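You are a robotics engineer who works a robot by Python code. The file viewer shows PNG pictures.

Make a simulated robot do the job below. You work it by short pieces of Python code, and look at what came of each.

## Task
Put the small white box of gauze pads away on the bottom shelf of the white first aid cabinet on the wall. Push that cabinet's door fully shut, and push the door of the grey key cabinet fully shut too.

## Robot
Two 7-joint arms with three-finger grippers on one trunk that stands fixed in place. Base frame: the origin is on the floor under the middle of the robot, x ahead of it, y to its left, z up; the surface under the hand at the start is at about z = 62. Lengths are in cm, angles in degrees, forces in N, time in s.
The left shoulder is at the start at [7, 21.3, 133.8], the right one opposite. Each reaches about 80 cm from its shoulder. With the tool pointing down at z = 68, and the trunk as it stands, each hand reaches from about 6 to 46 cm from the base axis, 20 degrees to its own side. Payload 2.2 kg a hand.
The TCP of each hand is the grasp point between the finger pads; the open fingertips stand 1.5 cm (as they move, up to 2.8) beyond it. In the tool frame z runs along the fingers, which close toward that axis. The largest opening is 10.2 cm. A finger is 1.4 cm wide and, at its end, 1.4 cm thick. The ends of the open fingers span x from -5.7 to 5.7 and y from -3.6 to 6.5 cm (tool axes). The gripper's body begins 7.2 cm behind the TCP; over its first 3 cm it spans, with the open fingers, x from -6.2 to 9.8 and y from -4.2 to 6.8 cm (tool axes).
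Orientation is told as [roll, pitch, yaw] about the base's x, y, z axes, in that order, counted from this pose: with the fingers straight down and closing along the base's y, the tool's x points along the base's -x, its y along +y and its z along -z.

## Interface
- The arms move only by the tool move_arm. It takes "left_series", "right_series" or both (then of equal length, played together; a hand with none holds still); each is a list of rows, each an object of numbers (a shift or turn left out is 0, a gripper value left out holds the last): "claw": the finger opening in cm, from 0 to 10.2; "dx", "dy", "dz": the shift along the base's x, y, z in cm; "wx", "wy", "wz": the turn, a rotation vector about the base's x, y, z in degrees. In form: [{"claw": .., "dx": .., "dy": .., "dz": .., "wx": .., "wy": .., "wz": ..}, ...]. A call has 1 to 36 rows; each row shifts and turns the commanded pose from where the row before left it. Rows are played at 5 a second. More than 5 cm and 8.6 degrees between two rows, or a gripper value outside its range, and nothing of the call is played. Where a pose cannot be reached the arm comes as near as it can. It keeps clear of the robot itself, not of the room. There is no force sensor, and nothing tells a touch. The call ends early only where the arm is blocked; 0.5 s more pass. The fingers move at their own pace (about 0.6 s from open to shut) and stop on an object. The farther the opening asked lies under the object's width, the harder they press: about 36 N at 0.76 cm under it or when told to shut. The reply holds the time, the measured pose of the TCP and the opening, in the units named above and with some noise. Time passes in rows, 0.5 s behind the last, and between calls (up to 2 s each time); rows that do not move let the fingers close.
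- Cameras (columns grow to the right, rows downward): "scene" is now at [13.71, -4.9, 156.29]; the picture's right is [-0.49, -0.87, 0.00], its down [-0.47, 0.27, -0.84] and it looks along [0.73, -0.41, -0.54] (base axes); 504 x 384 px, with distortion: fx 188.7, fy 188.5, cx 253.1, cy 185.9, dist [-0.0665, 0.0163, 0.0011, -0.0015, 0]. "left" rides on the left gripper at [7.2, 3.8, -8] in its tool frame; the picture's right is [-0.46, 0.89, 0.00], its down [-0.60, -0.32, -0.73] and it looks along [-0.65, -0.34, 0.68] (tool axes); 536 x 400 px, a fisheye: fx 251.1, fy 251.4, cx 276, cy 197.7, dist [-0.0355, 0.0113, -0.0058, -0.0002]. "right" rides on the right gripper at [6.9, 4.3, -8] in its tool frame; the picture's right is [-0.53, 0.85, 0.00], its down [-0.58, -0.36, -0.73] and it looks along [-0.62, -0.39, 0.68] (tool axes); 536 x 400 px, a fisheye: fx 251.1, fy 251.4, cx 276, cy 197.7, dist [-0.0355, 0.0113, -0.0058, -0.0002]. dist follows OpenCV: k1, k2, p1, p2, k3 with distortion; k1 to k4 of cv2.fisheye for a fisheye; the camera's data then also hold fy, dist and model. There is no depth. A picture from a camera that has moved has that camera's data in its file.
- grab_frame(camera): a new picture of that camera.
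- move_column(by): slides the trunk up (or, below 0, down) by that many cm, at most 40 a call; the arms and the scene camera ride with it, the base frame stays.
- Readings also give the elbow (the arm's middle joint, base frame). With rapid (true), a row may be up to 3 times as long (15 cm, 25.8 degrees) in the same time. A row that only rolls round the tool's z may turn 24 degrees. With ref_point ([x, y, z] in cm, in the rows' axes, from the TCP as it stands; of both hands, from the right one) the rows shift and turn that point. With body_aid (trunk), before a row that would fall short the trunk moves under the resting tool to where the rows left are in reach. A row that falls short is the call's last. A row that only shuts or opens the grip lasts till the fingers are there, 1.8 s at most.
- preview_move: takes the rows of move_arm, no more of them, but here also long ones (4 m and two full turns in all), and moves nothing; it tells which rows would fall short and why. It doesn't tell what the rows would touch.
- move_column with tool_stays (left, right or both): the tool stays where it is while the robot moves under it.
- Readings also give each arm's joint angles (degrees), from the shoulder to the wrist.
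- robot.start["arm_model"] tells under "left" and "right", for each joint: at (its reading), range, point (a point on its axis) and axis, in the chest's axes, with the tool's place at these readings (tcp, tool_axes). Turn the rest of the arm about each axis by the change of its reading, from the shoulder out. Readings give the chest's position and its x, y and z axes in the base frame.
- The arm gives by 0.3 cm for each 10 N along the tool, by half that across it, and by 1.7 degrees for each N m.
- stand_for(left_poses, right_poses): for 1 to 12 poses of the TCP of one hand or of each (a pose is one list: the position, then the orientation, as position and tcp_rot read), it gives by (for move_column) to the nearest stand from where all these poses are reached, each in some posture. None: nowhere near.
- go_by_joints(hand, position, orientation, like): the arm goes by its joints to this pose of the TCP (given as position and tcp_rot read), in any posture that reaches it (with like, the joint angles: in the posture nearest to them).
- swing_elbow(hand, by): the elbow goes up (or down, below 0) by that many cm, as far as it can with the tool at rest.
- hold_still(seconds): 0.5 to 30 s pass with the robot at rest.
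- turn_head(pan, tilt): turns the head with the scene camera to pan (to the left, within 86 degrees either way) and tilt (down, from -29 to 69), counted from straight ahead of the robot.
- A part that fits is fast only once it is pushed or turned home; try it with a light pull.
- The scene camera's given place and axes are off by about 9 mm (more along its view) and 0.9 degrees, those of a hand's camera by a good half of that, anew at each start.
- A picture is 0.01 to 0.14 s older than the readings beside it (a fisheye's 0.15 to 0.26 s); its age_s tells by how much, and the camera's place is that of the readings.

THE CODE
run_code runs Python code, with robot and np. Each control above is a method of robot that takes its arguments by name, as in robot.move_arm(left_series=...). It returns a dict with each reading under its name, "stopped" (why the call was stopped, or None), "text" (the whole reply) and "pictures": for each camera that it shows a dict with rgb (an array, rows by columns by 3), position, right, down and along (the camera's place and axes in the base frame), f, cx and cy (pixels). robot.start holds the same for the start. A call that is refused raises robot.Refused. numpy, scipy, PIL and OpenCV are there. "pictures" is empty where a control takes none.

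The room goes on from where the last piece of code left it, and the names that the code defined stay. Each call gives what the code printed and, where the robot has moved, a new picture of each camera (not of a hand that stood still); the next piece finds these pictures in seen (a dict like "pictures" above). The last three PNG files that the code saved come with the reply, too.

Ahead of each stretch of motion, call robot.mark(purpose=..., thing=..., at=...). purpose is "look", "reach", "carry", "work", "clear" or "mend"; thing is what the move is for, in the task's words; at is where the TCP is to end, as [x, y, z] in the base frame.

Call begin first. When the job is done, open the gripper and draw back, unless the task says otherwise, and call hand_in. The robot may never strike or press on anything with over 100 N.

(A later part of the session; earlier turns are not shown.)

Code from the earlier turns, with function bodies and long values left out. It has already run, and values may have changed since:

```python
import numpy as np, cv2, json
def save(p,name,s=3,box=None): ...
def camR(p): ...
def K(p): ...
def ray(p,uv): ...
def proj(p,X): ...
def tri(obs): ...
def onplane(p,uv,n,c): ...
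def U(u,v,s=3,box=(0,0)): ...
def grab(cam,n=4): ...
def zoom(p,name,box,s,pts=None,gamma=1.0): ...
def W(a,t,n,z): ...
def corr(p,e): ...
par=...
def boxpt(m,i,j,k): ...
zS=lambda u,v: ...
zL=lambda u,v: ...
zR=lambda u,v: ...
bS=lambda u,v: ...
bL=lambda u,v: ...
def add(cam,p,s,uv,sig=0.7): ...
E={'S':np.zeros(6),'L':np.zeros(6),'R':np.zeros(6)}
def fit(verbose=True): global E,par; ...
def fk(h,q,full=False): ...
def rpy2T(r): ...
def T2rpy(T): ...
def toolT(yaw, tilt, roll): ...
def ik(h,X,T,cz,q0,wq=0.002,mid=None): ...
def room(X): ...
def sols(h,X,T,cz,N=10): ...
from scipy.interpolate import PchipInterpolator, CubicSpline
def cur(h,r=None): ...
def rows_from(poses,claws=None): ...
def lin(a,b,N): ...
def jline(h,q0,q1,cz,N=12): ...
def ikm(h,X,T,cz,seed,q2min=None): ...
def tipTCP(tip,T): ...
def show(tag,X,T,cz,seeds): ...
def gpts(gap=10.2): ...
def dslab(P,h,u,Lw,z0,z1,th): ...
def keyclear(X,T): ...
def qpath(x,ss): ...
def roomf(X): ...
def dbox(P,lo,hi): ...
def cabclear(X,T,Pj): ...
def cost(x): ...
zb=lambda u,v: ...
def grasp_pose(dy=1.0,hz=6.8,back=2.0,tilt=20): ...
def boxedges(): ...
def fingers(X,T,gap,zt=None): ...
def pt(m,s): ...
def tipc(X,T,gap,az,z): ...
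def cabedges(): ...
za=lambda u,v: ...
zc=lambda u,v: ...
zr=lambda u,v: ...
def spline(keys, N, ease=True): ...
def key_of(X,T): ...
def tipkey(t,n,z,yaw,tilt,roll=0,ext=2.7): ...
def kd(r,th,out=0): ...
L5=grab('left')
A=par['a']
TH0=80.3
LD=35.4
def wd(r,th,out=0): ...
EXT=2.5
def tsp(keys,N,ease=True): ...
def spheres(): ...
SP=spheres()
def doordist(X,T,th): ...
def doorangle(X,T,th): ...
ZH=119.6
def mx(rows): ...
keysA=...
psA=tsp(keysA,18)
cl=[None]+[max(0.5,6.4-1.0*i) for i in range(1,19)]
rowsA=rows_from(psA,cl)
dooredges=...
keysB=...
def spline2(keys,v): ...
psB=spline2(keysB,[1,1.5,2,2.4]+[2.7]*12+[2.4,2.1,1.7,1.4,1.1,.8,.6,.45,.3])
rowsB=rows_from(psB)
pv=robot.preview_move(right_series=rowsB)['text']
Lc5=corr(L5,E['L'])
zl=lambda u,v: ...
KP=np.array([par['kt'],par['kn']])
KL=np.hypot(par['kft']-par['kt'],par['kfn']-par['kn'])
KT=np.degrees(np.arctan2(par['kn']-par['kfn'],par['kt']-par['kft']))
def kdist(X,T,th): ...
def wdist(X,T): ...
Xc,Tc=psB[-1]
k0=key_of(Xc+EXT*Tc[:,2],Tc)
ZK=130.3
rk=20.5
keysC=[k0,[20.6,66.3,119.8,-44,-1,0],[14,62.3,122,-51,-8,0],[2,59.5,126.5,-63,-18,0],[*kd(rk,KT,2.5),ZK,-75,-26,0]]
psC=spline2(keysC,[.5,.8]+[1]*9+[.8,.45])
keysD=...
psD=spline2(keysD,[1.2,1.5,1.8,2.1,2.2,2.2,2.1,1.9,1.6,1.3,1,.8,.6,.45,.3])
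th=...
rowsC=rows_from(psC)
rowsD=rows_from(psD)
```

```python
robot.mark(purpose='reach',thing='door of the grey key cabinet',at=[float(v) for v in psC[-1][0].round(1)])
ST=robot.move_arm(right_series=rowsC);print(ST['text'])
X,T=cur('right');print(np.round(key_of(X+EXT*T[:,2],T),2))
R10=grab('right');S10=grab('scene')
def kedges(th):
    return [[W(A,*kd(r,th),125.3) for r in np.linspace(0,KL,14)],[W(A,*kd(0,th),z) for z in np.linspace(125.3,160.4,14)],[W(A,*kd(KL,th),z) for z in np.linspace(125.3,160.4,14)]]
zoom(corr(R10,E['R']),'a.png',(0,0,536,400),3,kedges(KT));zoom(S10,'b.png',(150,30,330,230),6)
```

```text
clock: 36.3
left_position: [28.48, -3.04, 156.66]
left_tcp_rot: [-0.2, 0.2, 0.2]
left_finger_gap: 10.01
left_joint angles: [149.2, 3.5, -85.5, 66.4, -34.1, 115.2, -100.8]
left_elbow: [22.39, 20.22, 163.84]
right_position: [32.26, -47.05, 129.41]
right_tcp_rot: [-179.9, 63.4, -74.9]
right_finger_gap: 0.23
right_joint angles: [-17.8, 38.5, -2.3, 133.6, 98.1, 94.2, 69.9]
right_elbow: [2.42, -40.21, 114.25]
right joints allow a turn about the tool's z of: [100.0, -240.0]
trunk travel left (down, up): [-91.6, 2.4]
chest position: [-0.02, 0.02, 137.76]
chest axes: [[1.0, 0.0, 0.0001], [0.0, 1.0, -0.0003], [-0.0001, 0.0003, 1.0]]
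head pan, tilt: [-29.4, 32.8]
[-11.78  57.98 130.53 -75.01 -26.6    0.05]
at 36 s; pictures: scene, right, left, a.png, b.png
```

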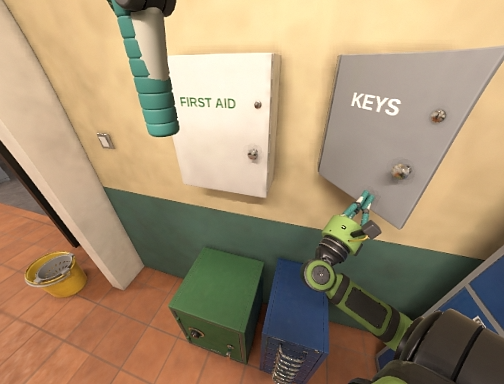

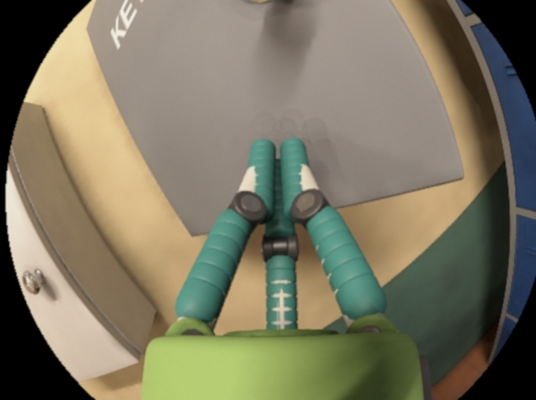

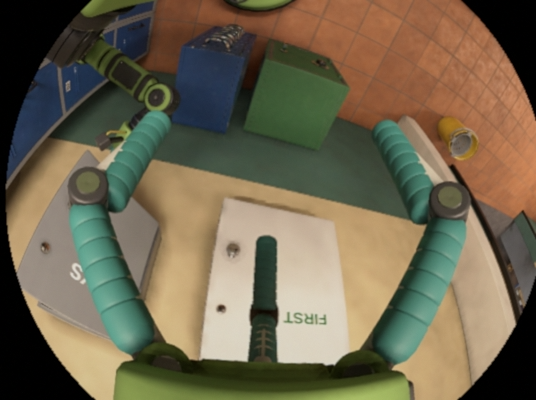

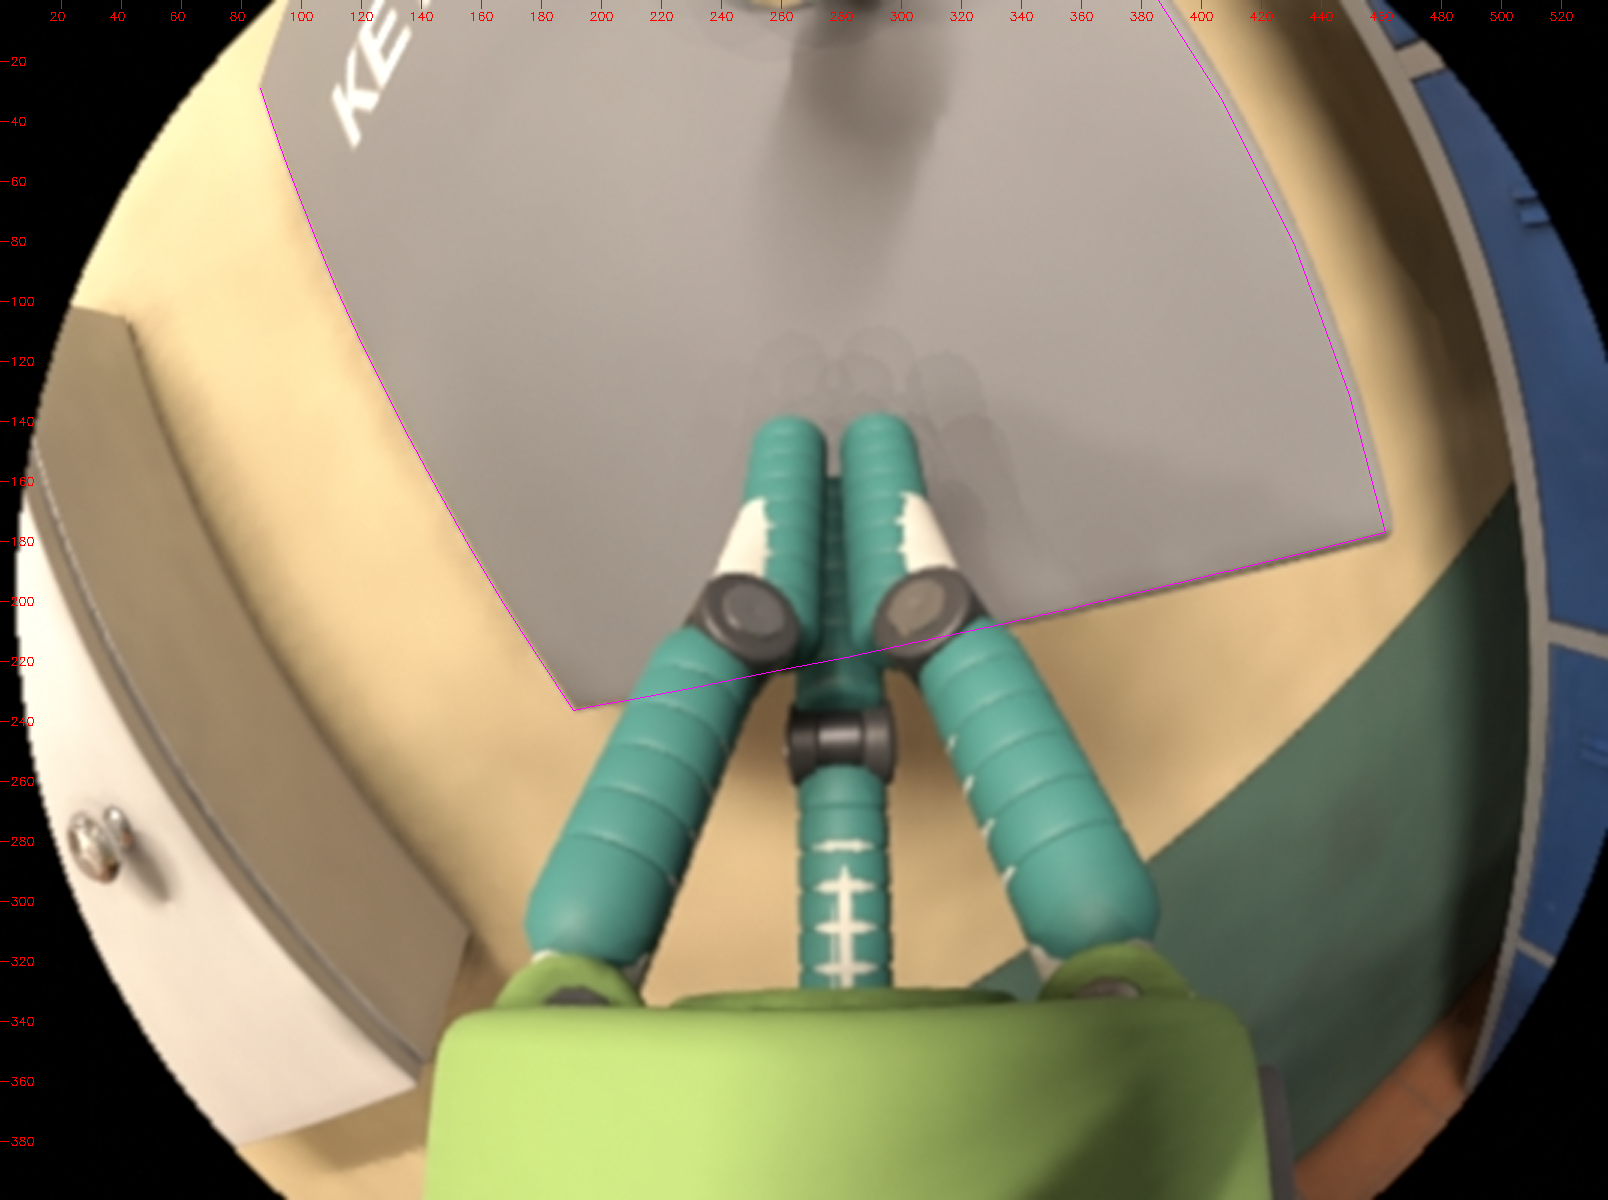

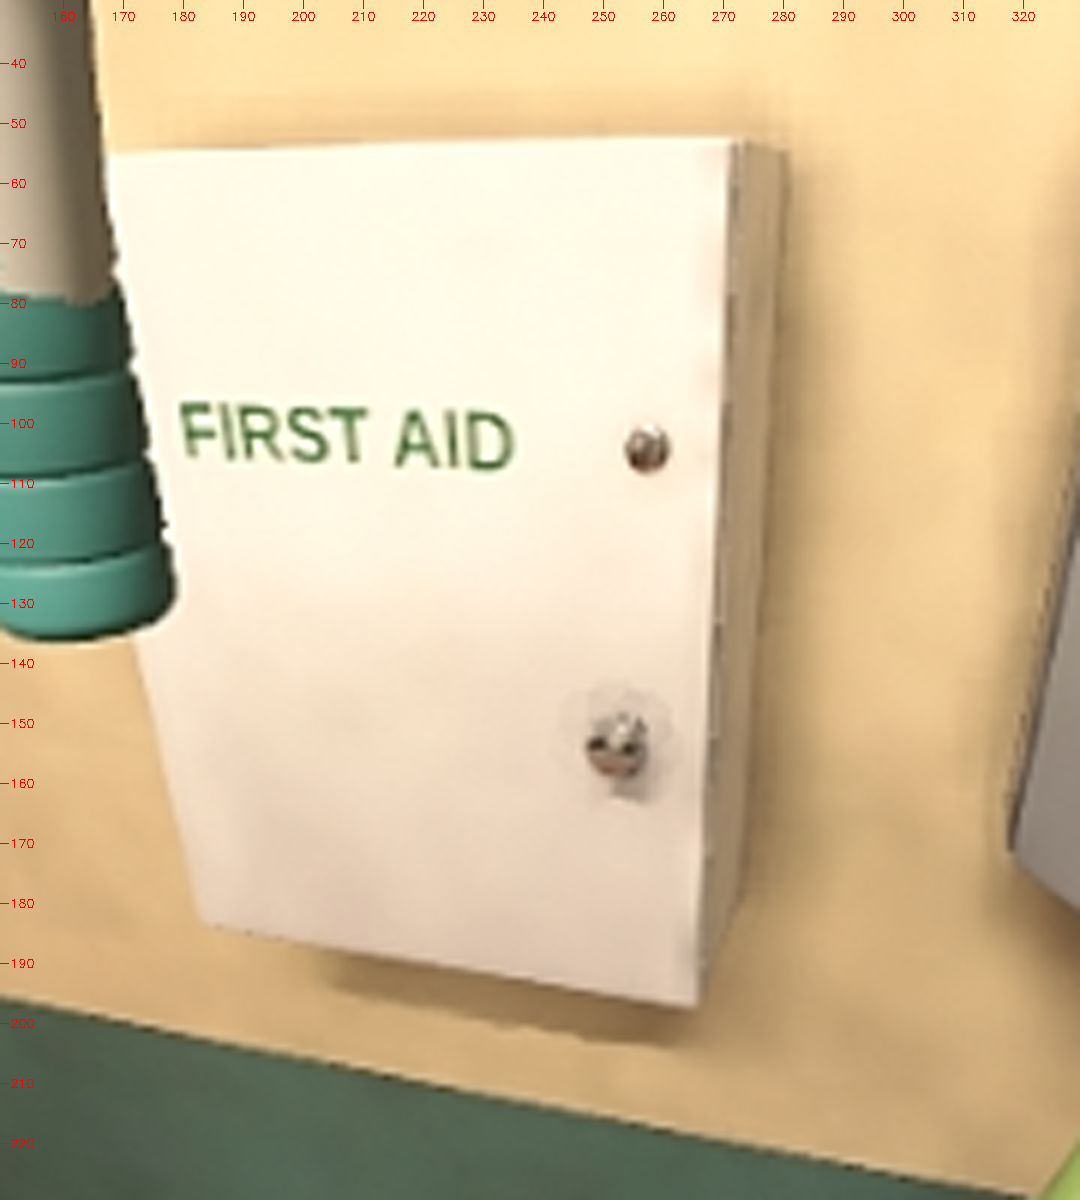

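```python
Rc10=corr(R10,E['R']);Sc10=corr(S10,E['S'])
print('white door bottom corners',[roomf(onplane(Rc10,uv,[0,0,1],115.3)).round(1) for uv in (U(416,1086),U(238,1144))],[roomf(onplane(Sc10,uv,[0,0,1],115.3)).round(1) for uv in (U(697,1006,6,(150,30)),U(203,922,6,(150,30)))])
zoom(R10,'c.png',(20,220,180,390),7)
keysD=[keysC[-1],[*kd(rk,KT-5,.3),ZK,-74,-25,0],[*kd(rk,30,.3),ZK,-67,-21,0],[*kd(rk,15,.3),ZK,-58,-17,0],[KP[0]-rk,75.85,ZK,-48,-12,0]]
psD=spline2(keysD,[1.2,1.5,1.8,2.1,2.2,2.2,2.1,1.9,1.6,1.3,1,.8,.6,.45,.3]);rowsD=rows_from(psD)
pv=robot.preview_move(right_series=rowsD)['text'];print(pv)
if pv.startswith('every'):
    robot.mark(purpose='work',thing='door of the grey key cabinet',at=[float(v) for v in psD[-1][0].round(1)])
    ST=robot.move_arm(right_series=rowsD);print(ST['text'])
    X,T=cur('right');print(np.round(key_of(X+EXT*T[:,2],T),2))
    R11=grab('right');S11=grab('scene');L11=grab('left')
    zoom(corr(R11,E['R']),'a.png',(0,0,536,400),3,kedges(0));zoom(S11,'b.png',(290,20,504,260),5)
```

```text
white door bottom corners [array([ 16.8,  69.6, 115.3]), array([ 35.1,  69.8, 115.3])] [array([ 17.1,  70. , 115.3]), array([ 52.7,  70.1, 115.3])]
every row is in reach
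clock: 39.6
left_position: [28.15, -2.77, 156.71]
left_tcp_rot: [-0.3, 0.1, 0.2]
left_finger_gap: 10.01
left_joint angles: [149.1, 3.6, -85.5, 66.7, -34.1, 115.1, -100.8]
left_elbow: [22.1, 20.3, 164.14]
right_position: [36.83, -66.13, 129.74]
right_tcp_rot: [-178.6, 78.0, -46.7]
right_finger_gap: 0.18
right_joint angles: [-48.2, 51.4, 46.3, 115.3, 140.2, 44.3, 98.2]
right_elbow: [-4.29, -46.17, 125.07]
right joints allow a turn about the tool's z of: [120.0, -280.0]
trunk travel left (down, up): [-91.6, 2.4]
chest position: [-0.26, 0.19, 137.93]
chest axes: [[1.0, 0.0, 0.0022], [0.0, 1.0, -0.002], [-0.0022, 0.002, 1.0]]
head pan, tilt: [-29.4, 32.8]
[-21.11  75.17 130.26 -48.13 -12.     0.3 ]
at 40 s; pictures: scene, right, left, c.png, a.png, b.png
```

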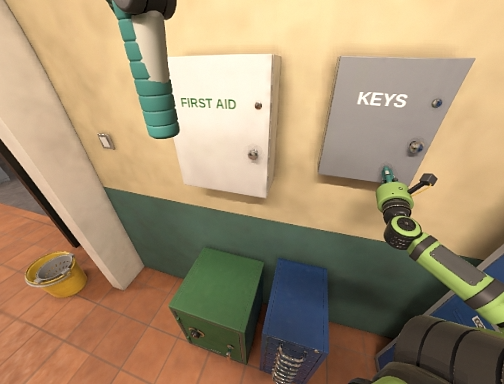

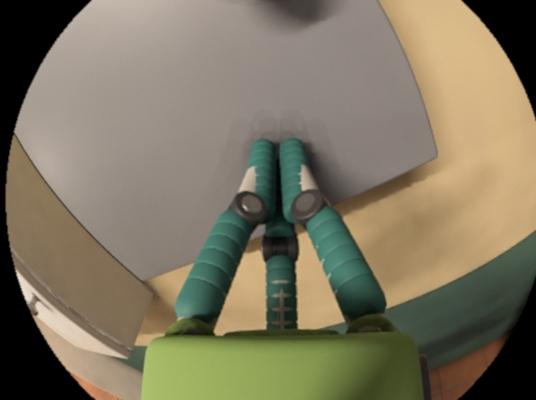

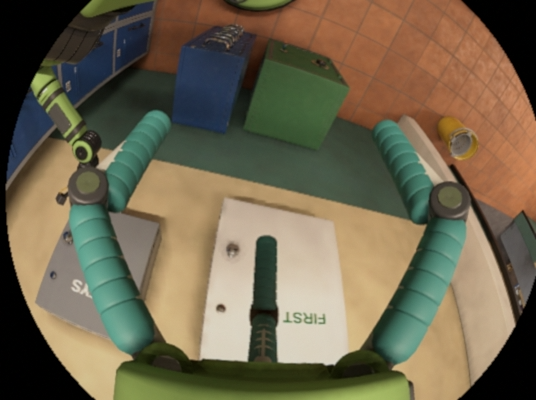

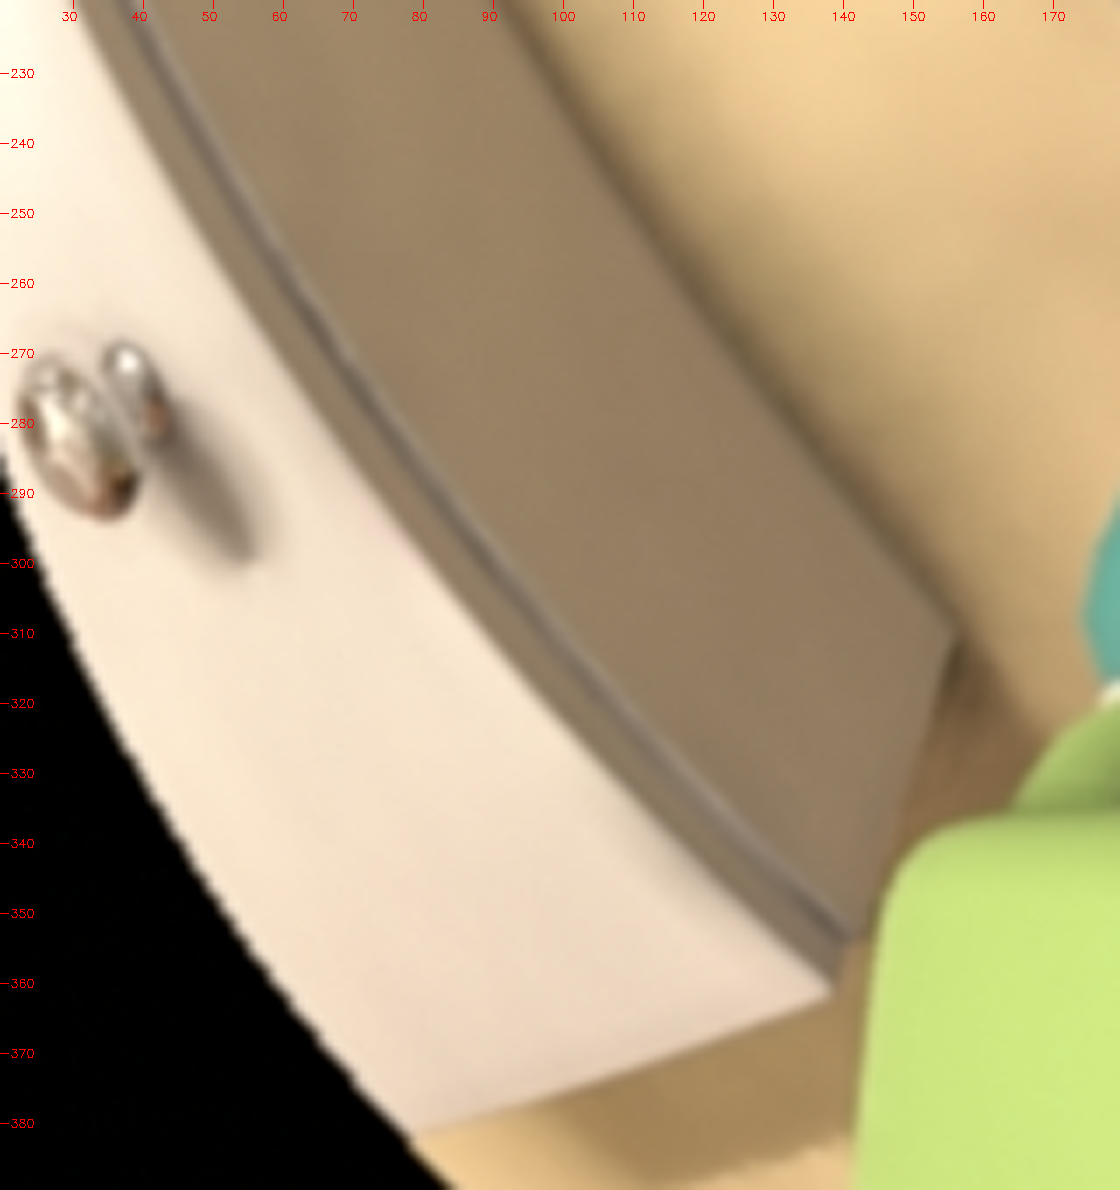

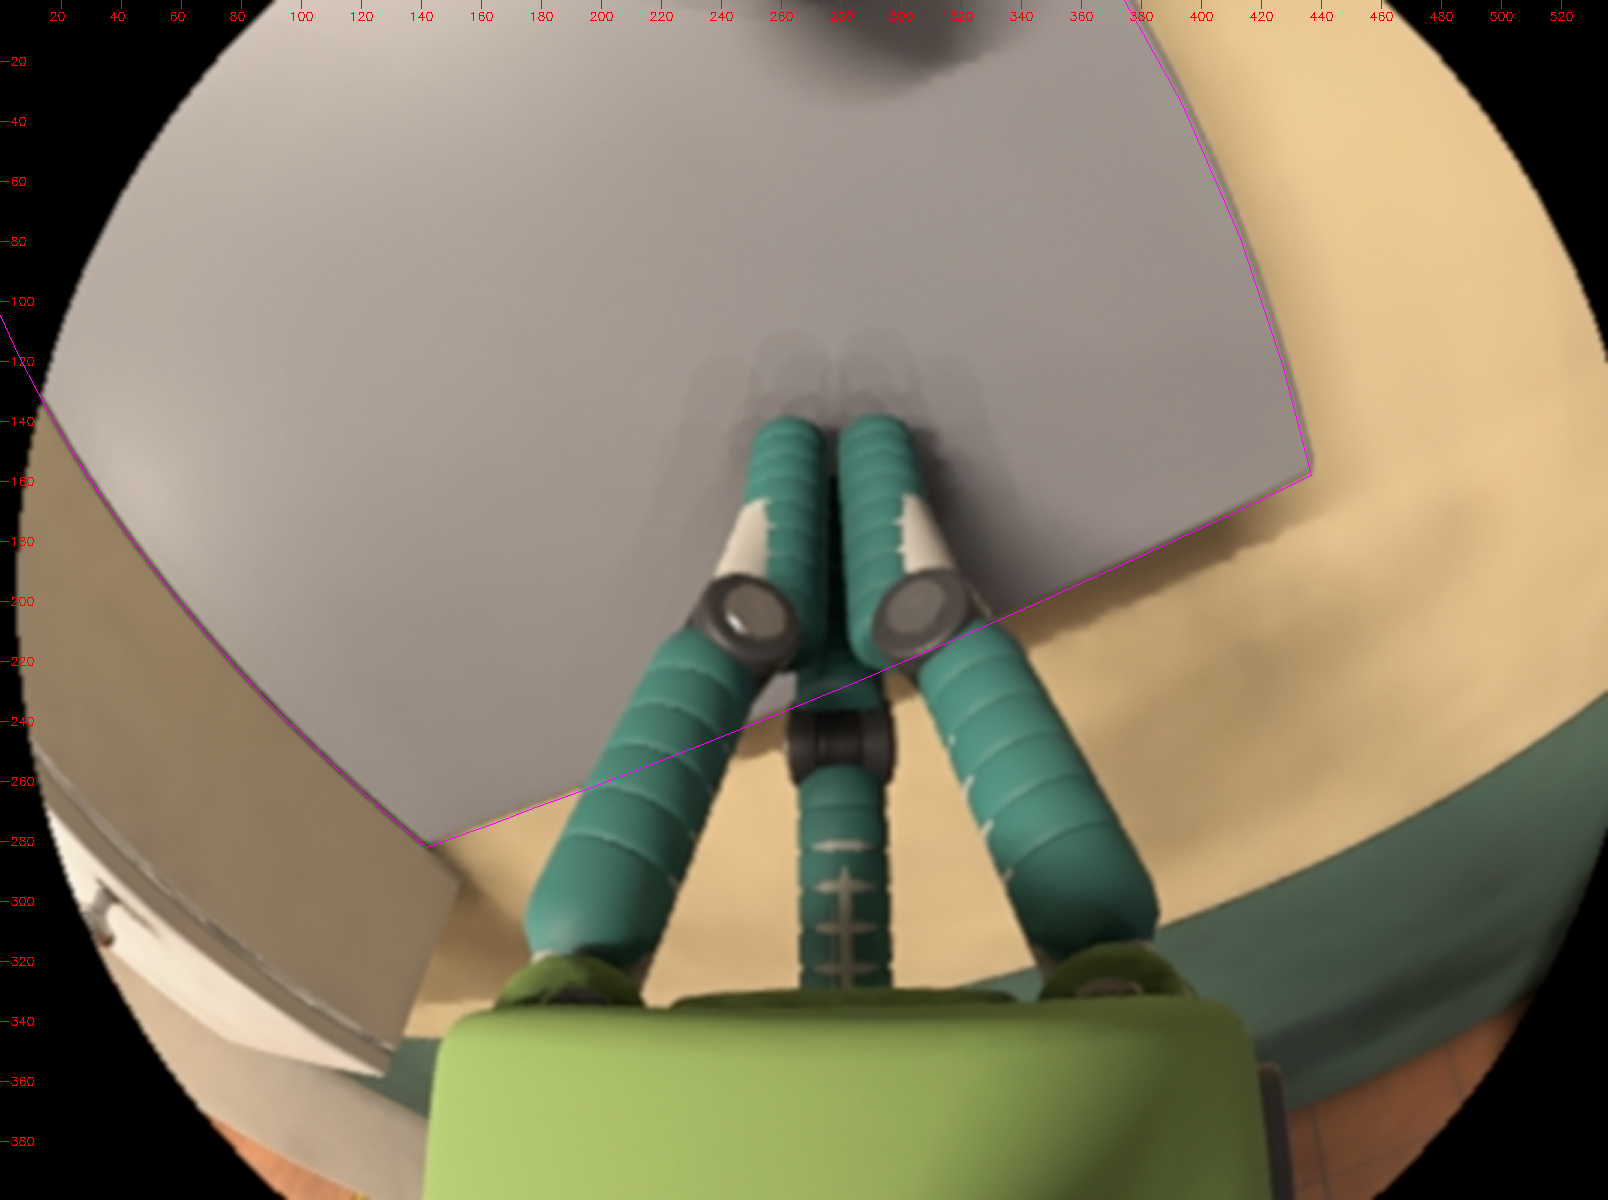

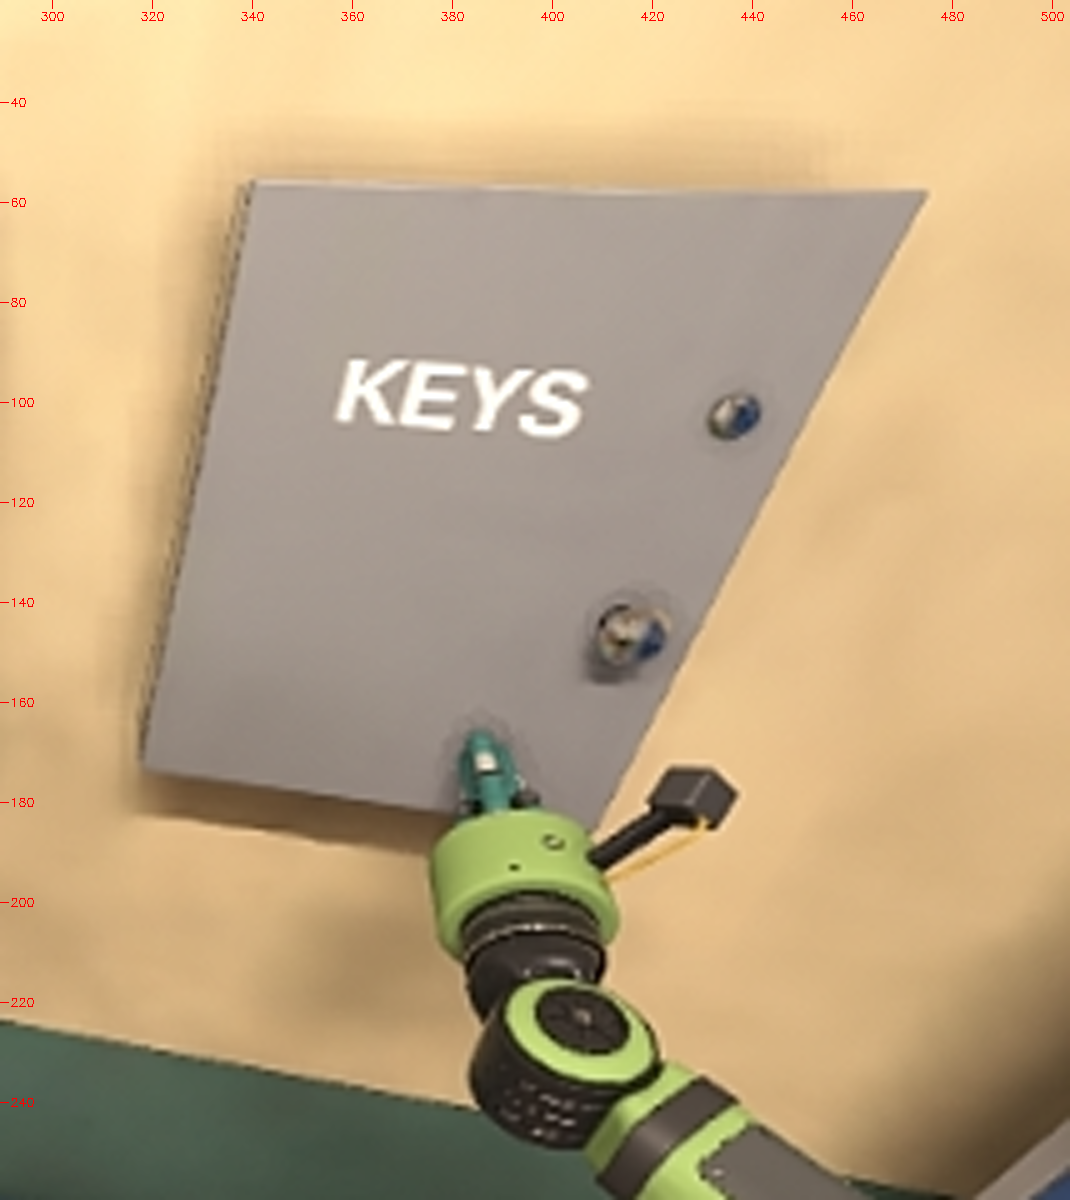

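```python
keysE=[keysD[-1],[KP[0]-rk,71.5,ZK-.6,-48,-12,0],[KP[0]-rk,63.5,ZK-6,-52,-14,0]]
psE=spline2(keysE,[.6,1,1,1,1,.6]);rowsE=rows_from(psE,[None,.5,2.5,5,7.5,10,10]);print(mx(rowsE))
pv=robot.preview_move(right_series=rowsE)['text'];print(pv)
if pv.startswith('every'):
    robot.mark(purpose='clear',thing='door of the grey key cabinet',at=[float(v) for v in psE[-1][0].round(1)])
    ST=robot.move_arm(right_series=rowsE);print(ST['text'])
    R12=grab('right');S12=grab('scene')
    zoom(corr(R12,E['R']),'a.png',(0,0,536,400),3,kedges(0));zoom(corr(S12,E['S']),'b.png',(150,20,504,240),4,kedges(0)+dooredges(0))
```

```text
(np.float64(2.86), np.float64(1.7))
every row is in reach
clock: 41.3
left_position: [28.51, -3.08, 156.64]
left_tcp_rot: [-0.2, 0.2, 0.2]
left_finger_gap: 10.01
left_joint angles: [149.1, 3.6, -85.5, 66.6, -34.1, 115.1, -100.8]
left_elbow: [22.1, 20.3, 164.14]
right_position: [28.74, -57.7, 123.67]
right_tcp_rot: [-179.2, 75.9, -51.1]
right_finger_gap: 9.75
right_joint angles: [-48.8, 25.5, 37.0, 131.3, 116.9, 45.4, 98.8]
right_elbow: [-11.55, -35.91, 118.72]
right joints allow a turn about the tool's z of: [140.0, -280.0]
trunk travel left (down, up): [-91.6, 2.4]
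chest position: [0.13, -0.11, 137.9]
chest axes: [[1.0, 0.0, -0.0003], [0.0, 1.0, 0.0002], [0.0003, -0.0002, 1.0]]
head pan, tilt: [-29.4, 32.8]
at 41 s; pictures: scene, right, left, a.png, b.png
```

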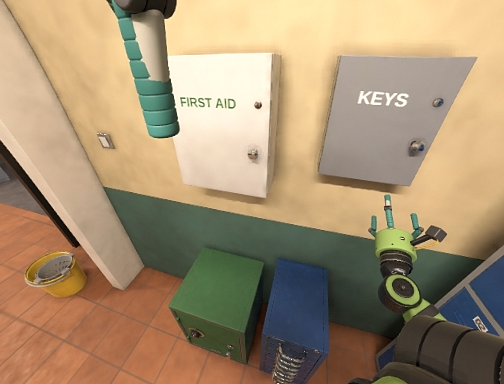

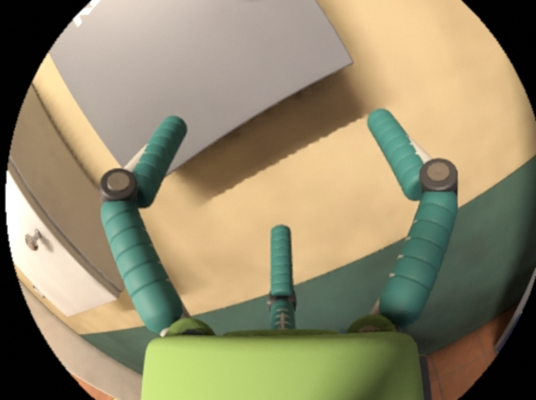

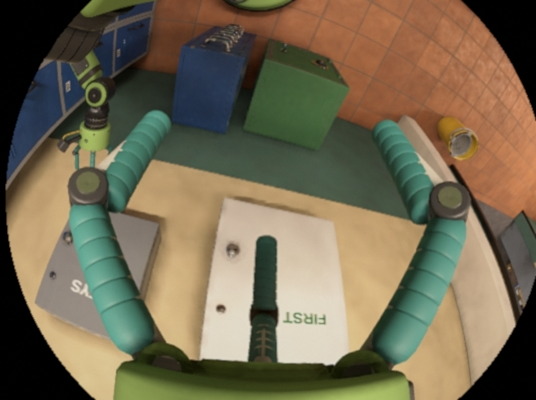

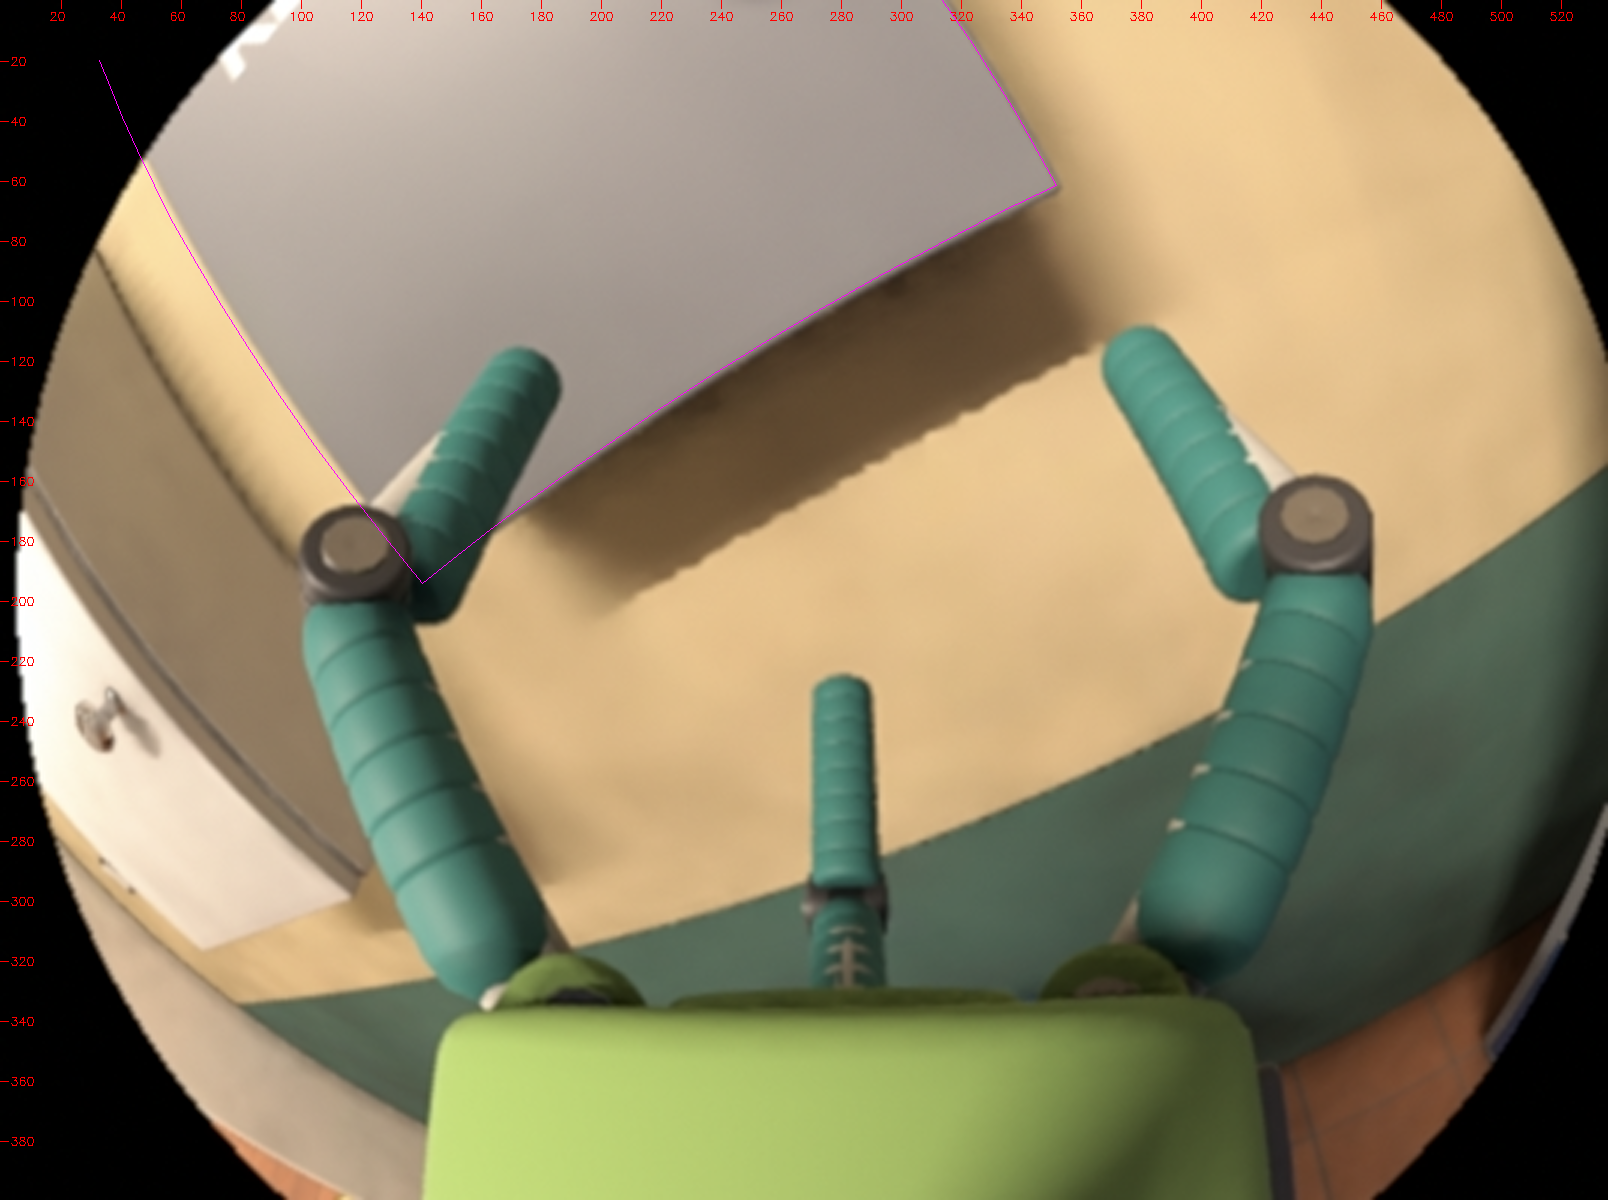

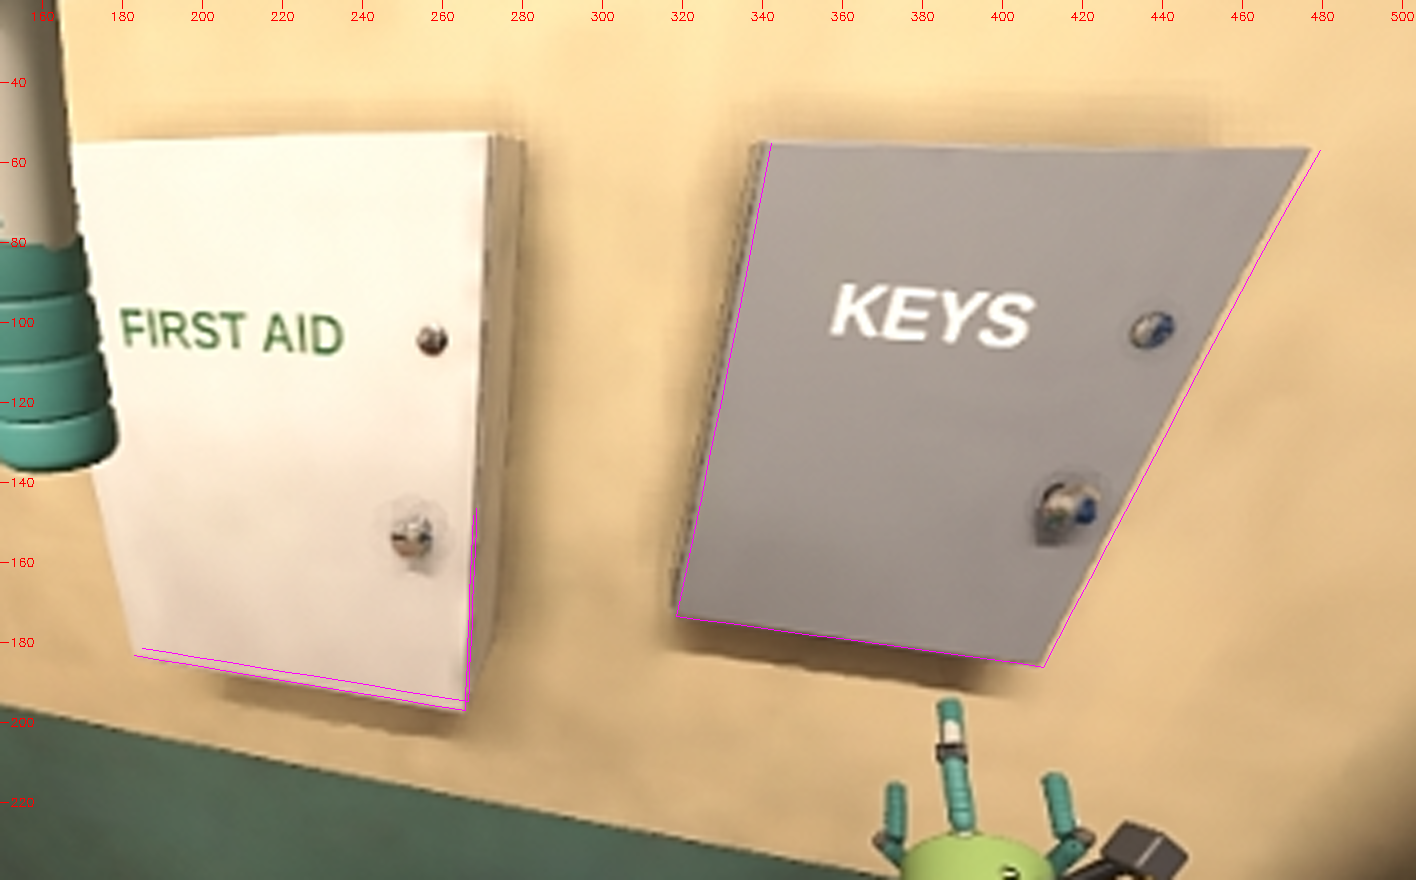

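Request:
hand_in()

```text
Handed in.
```

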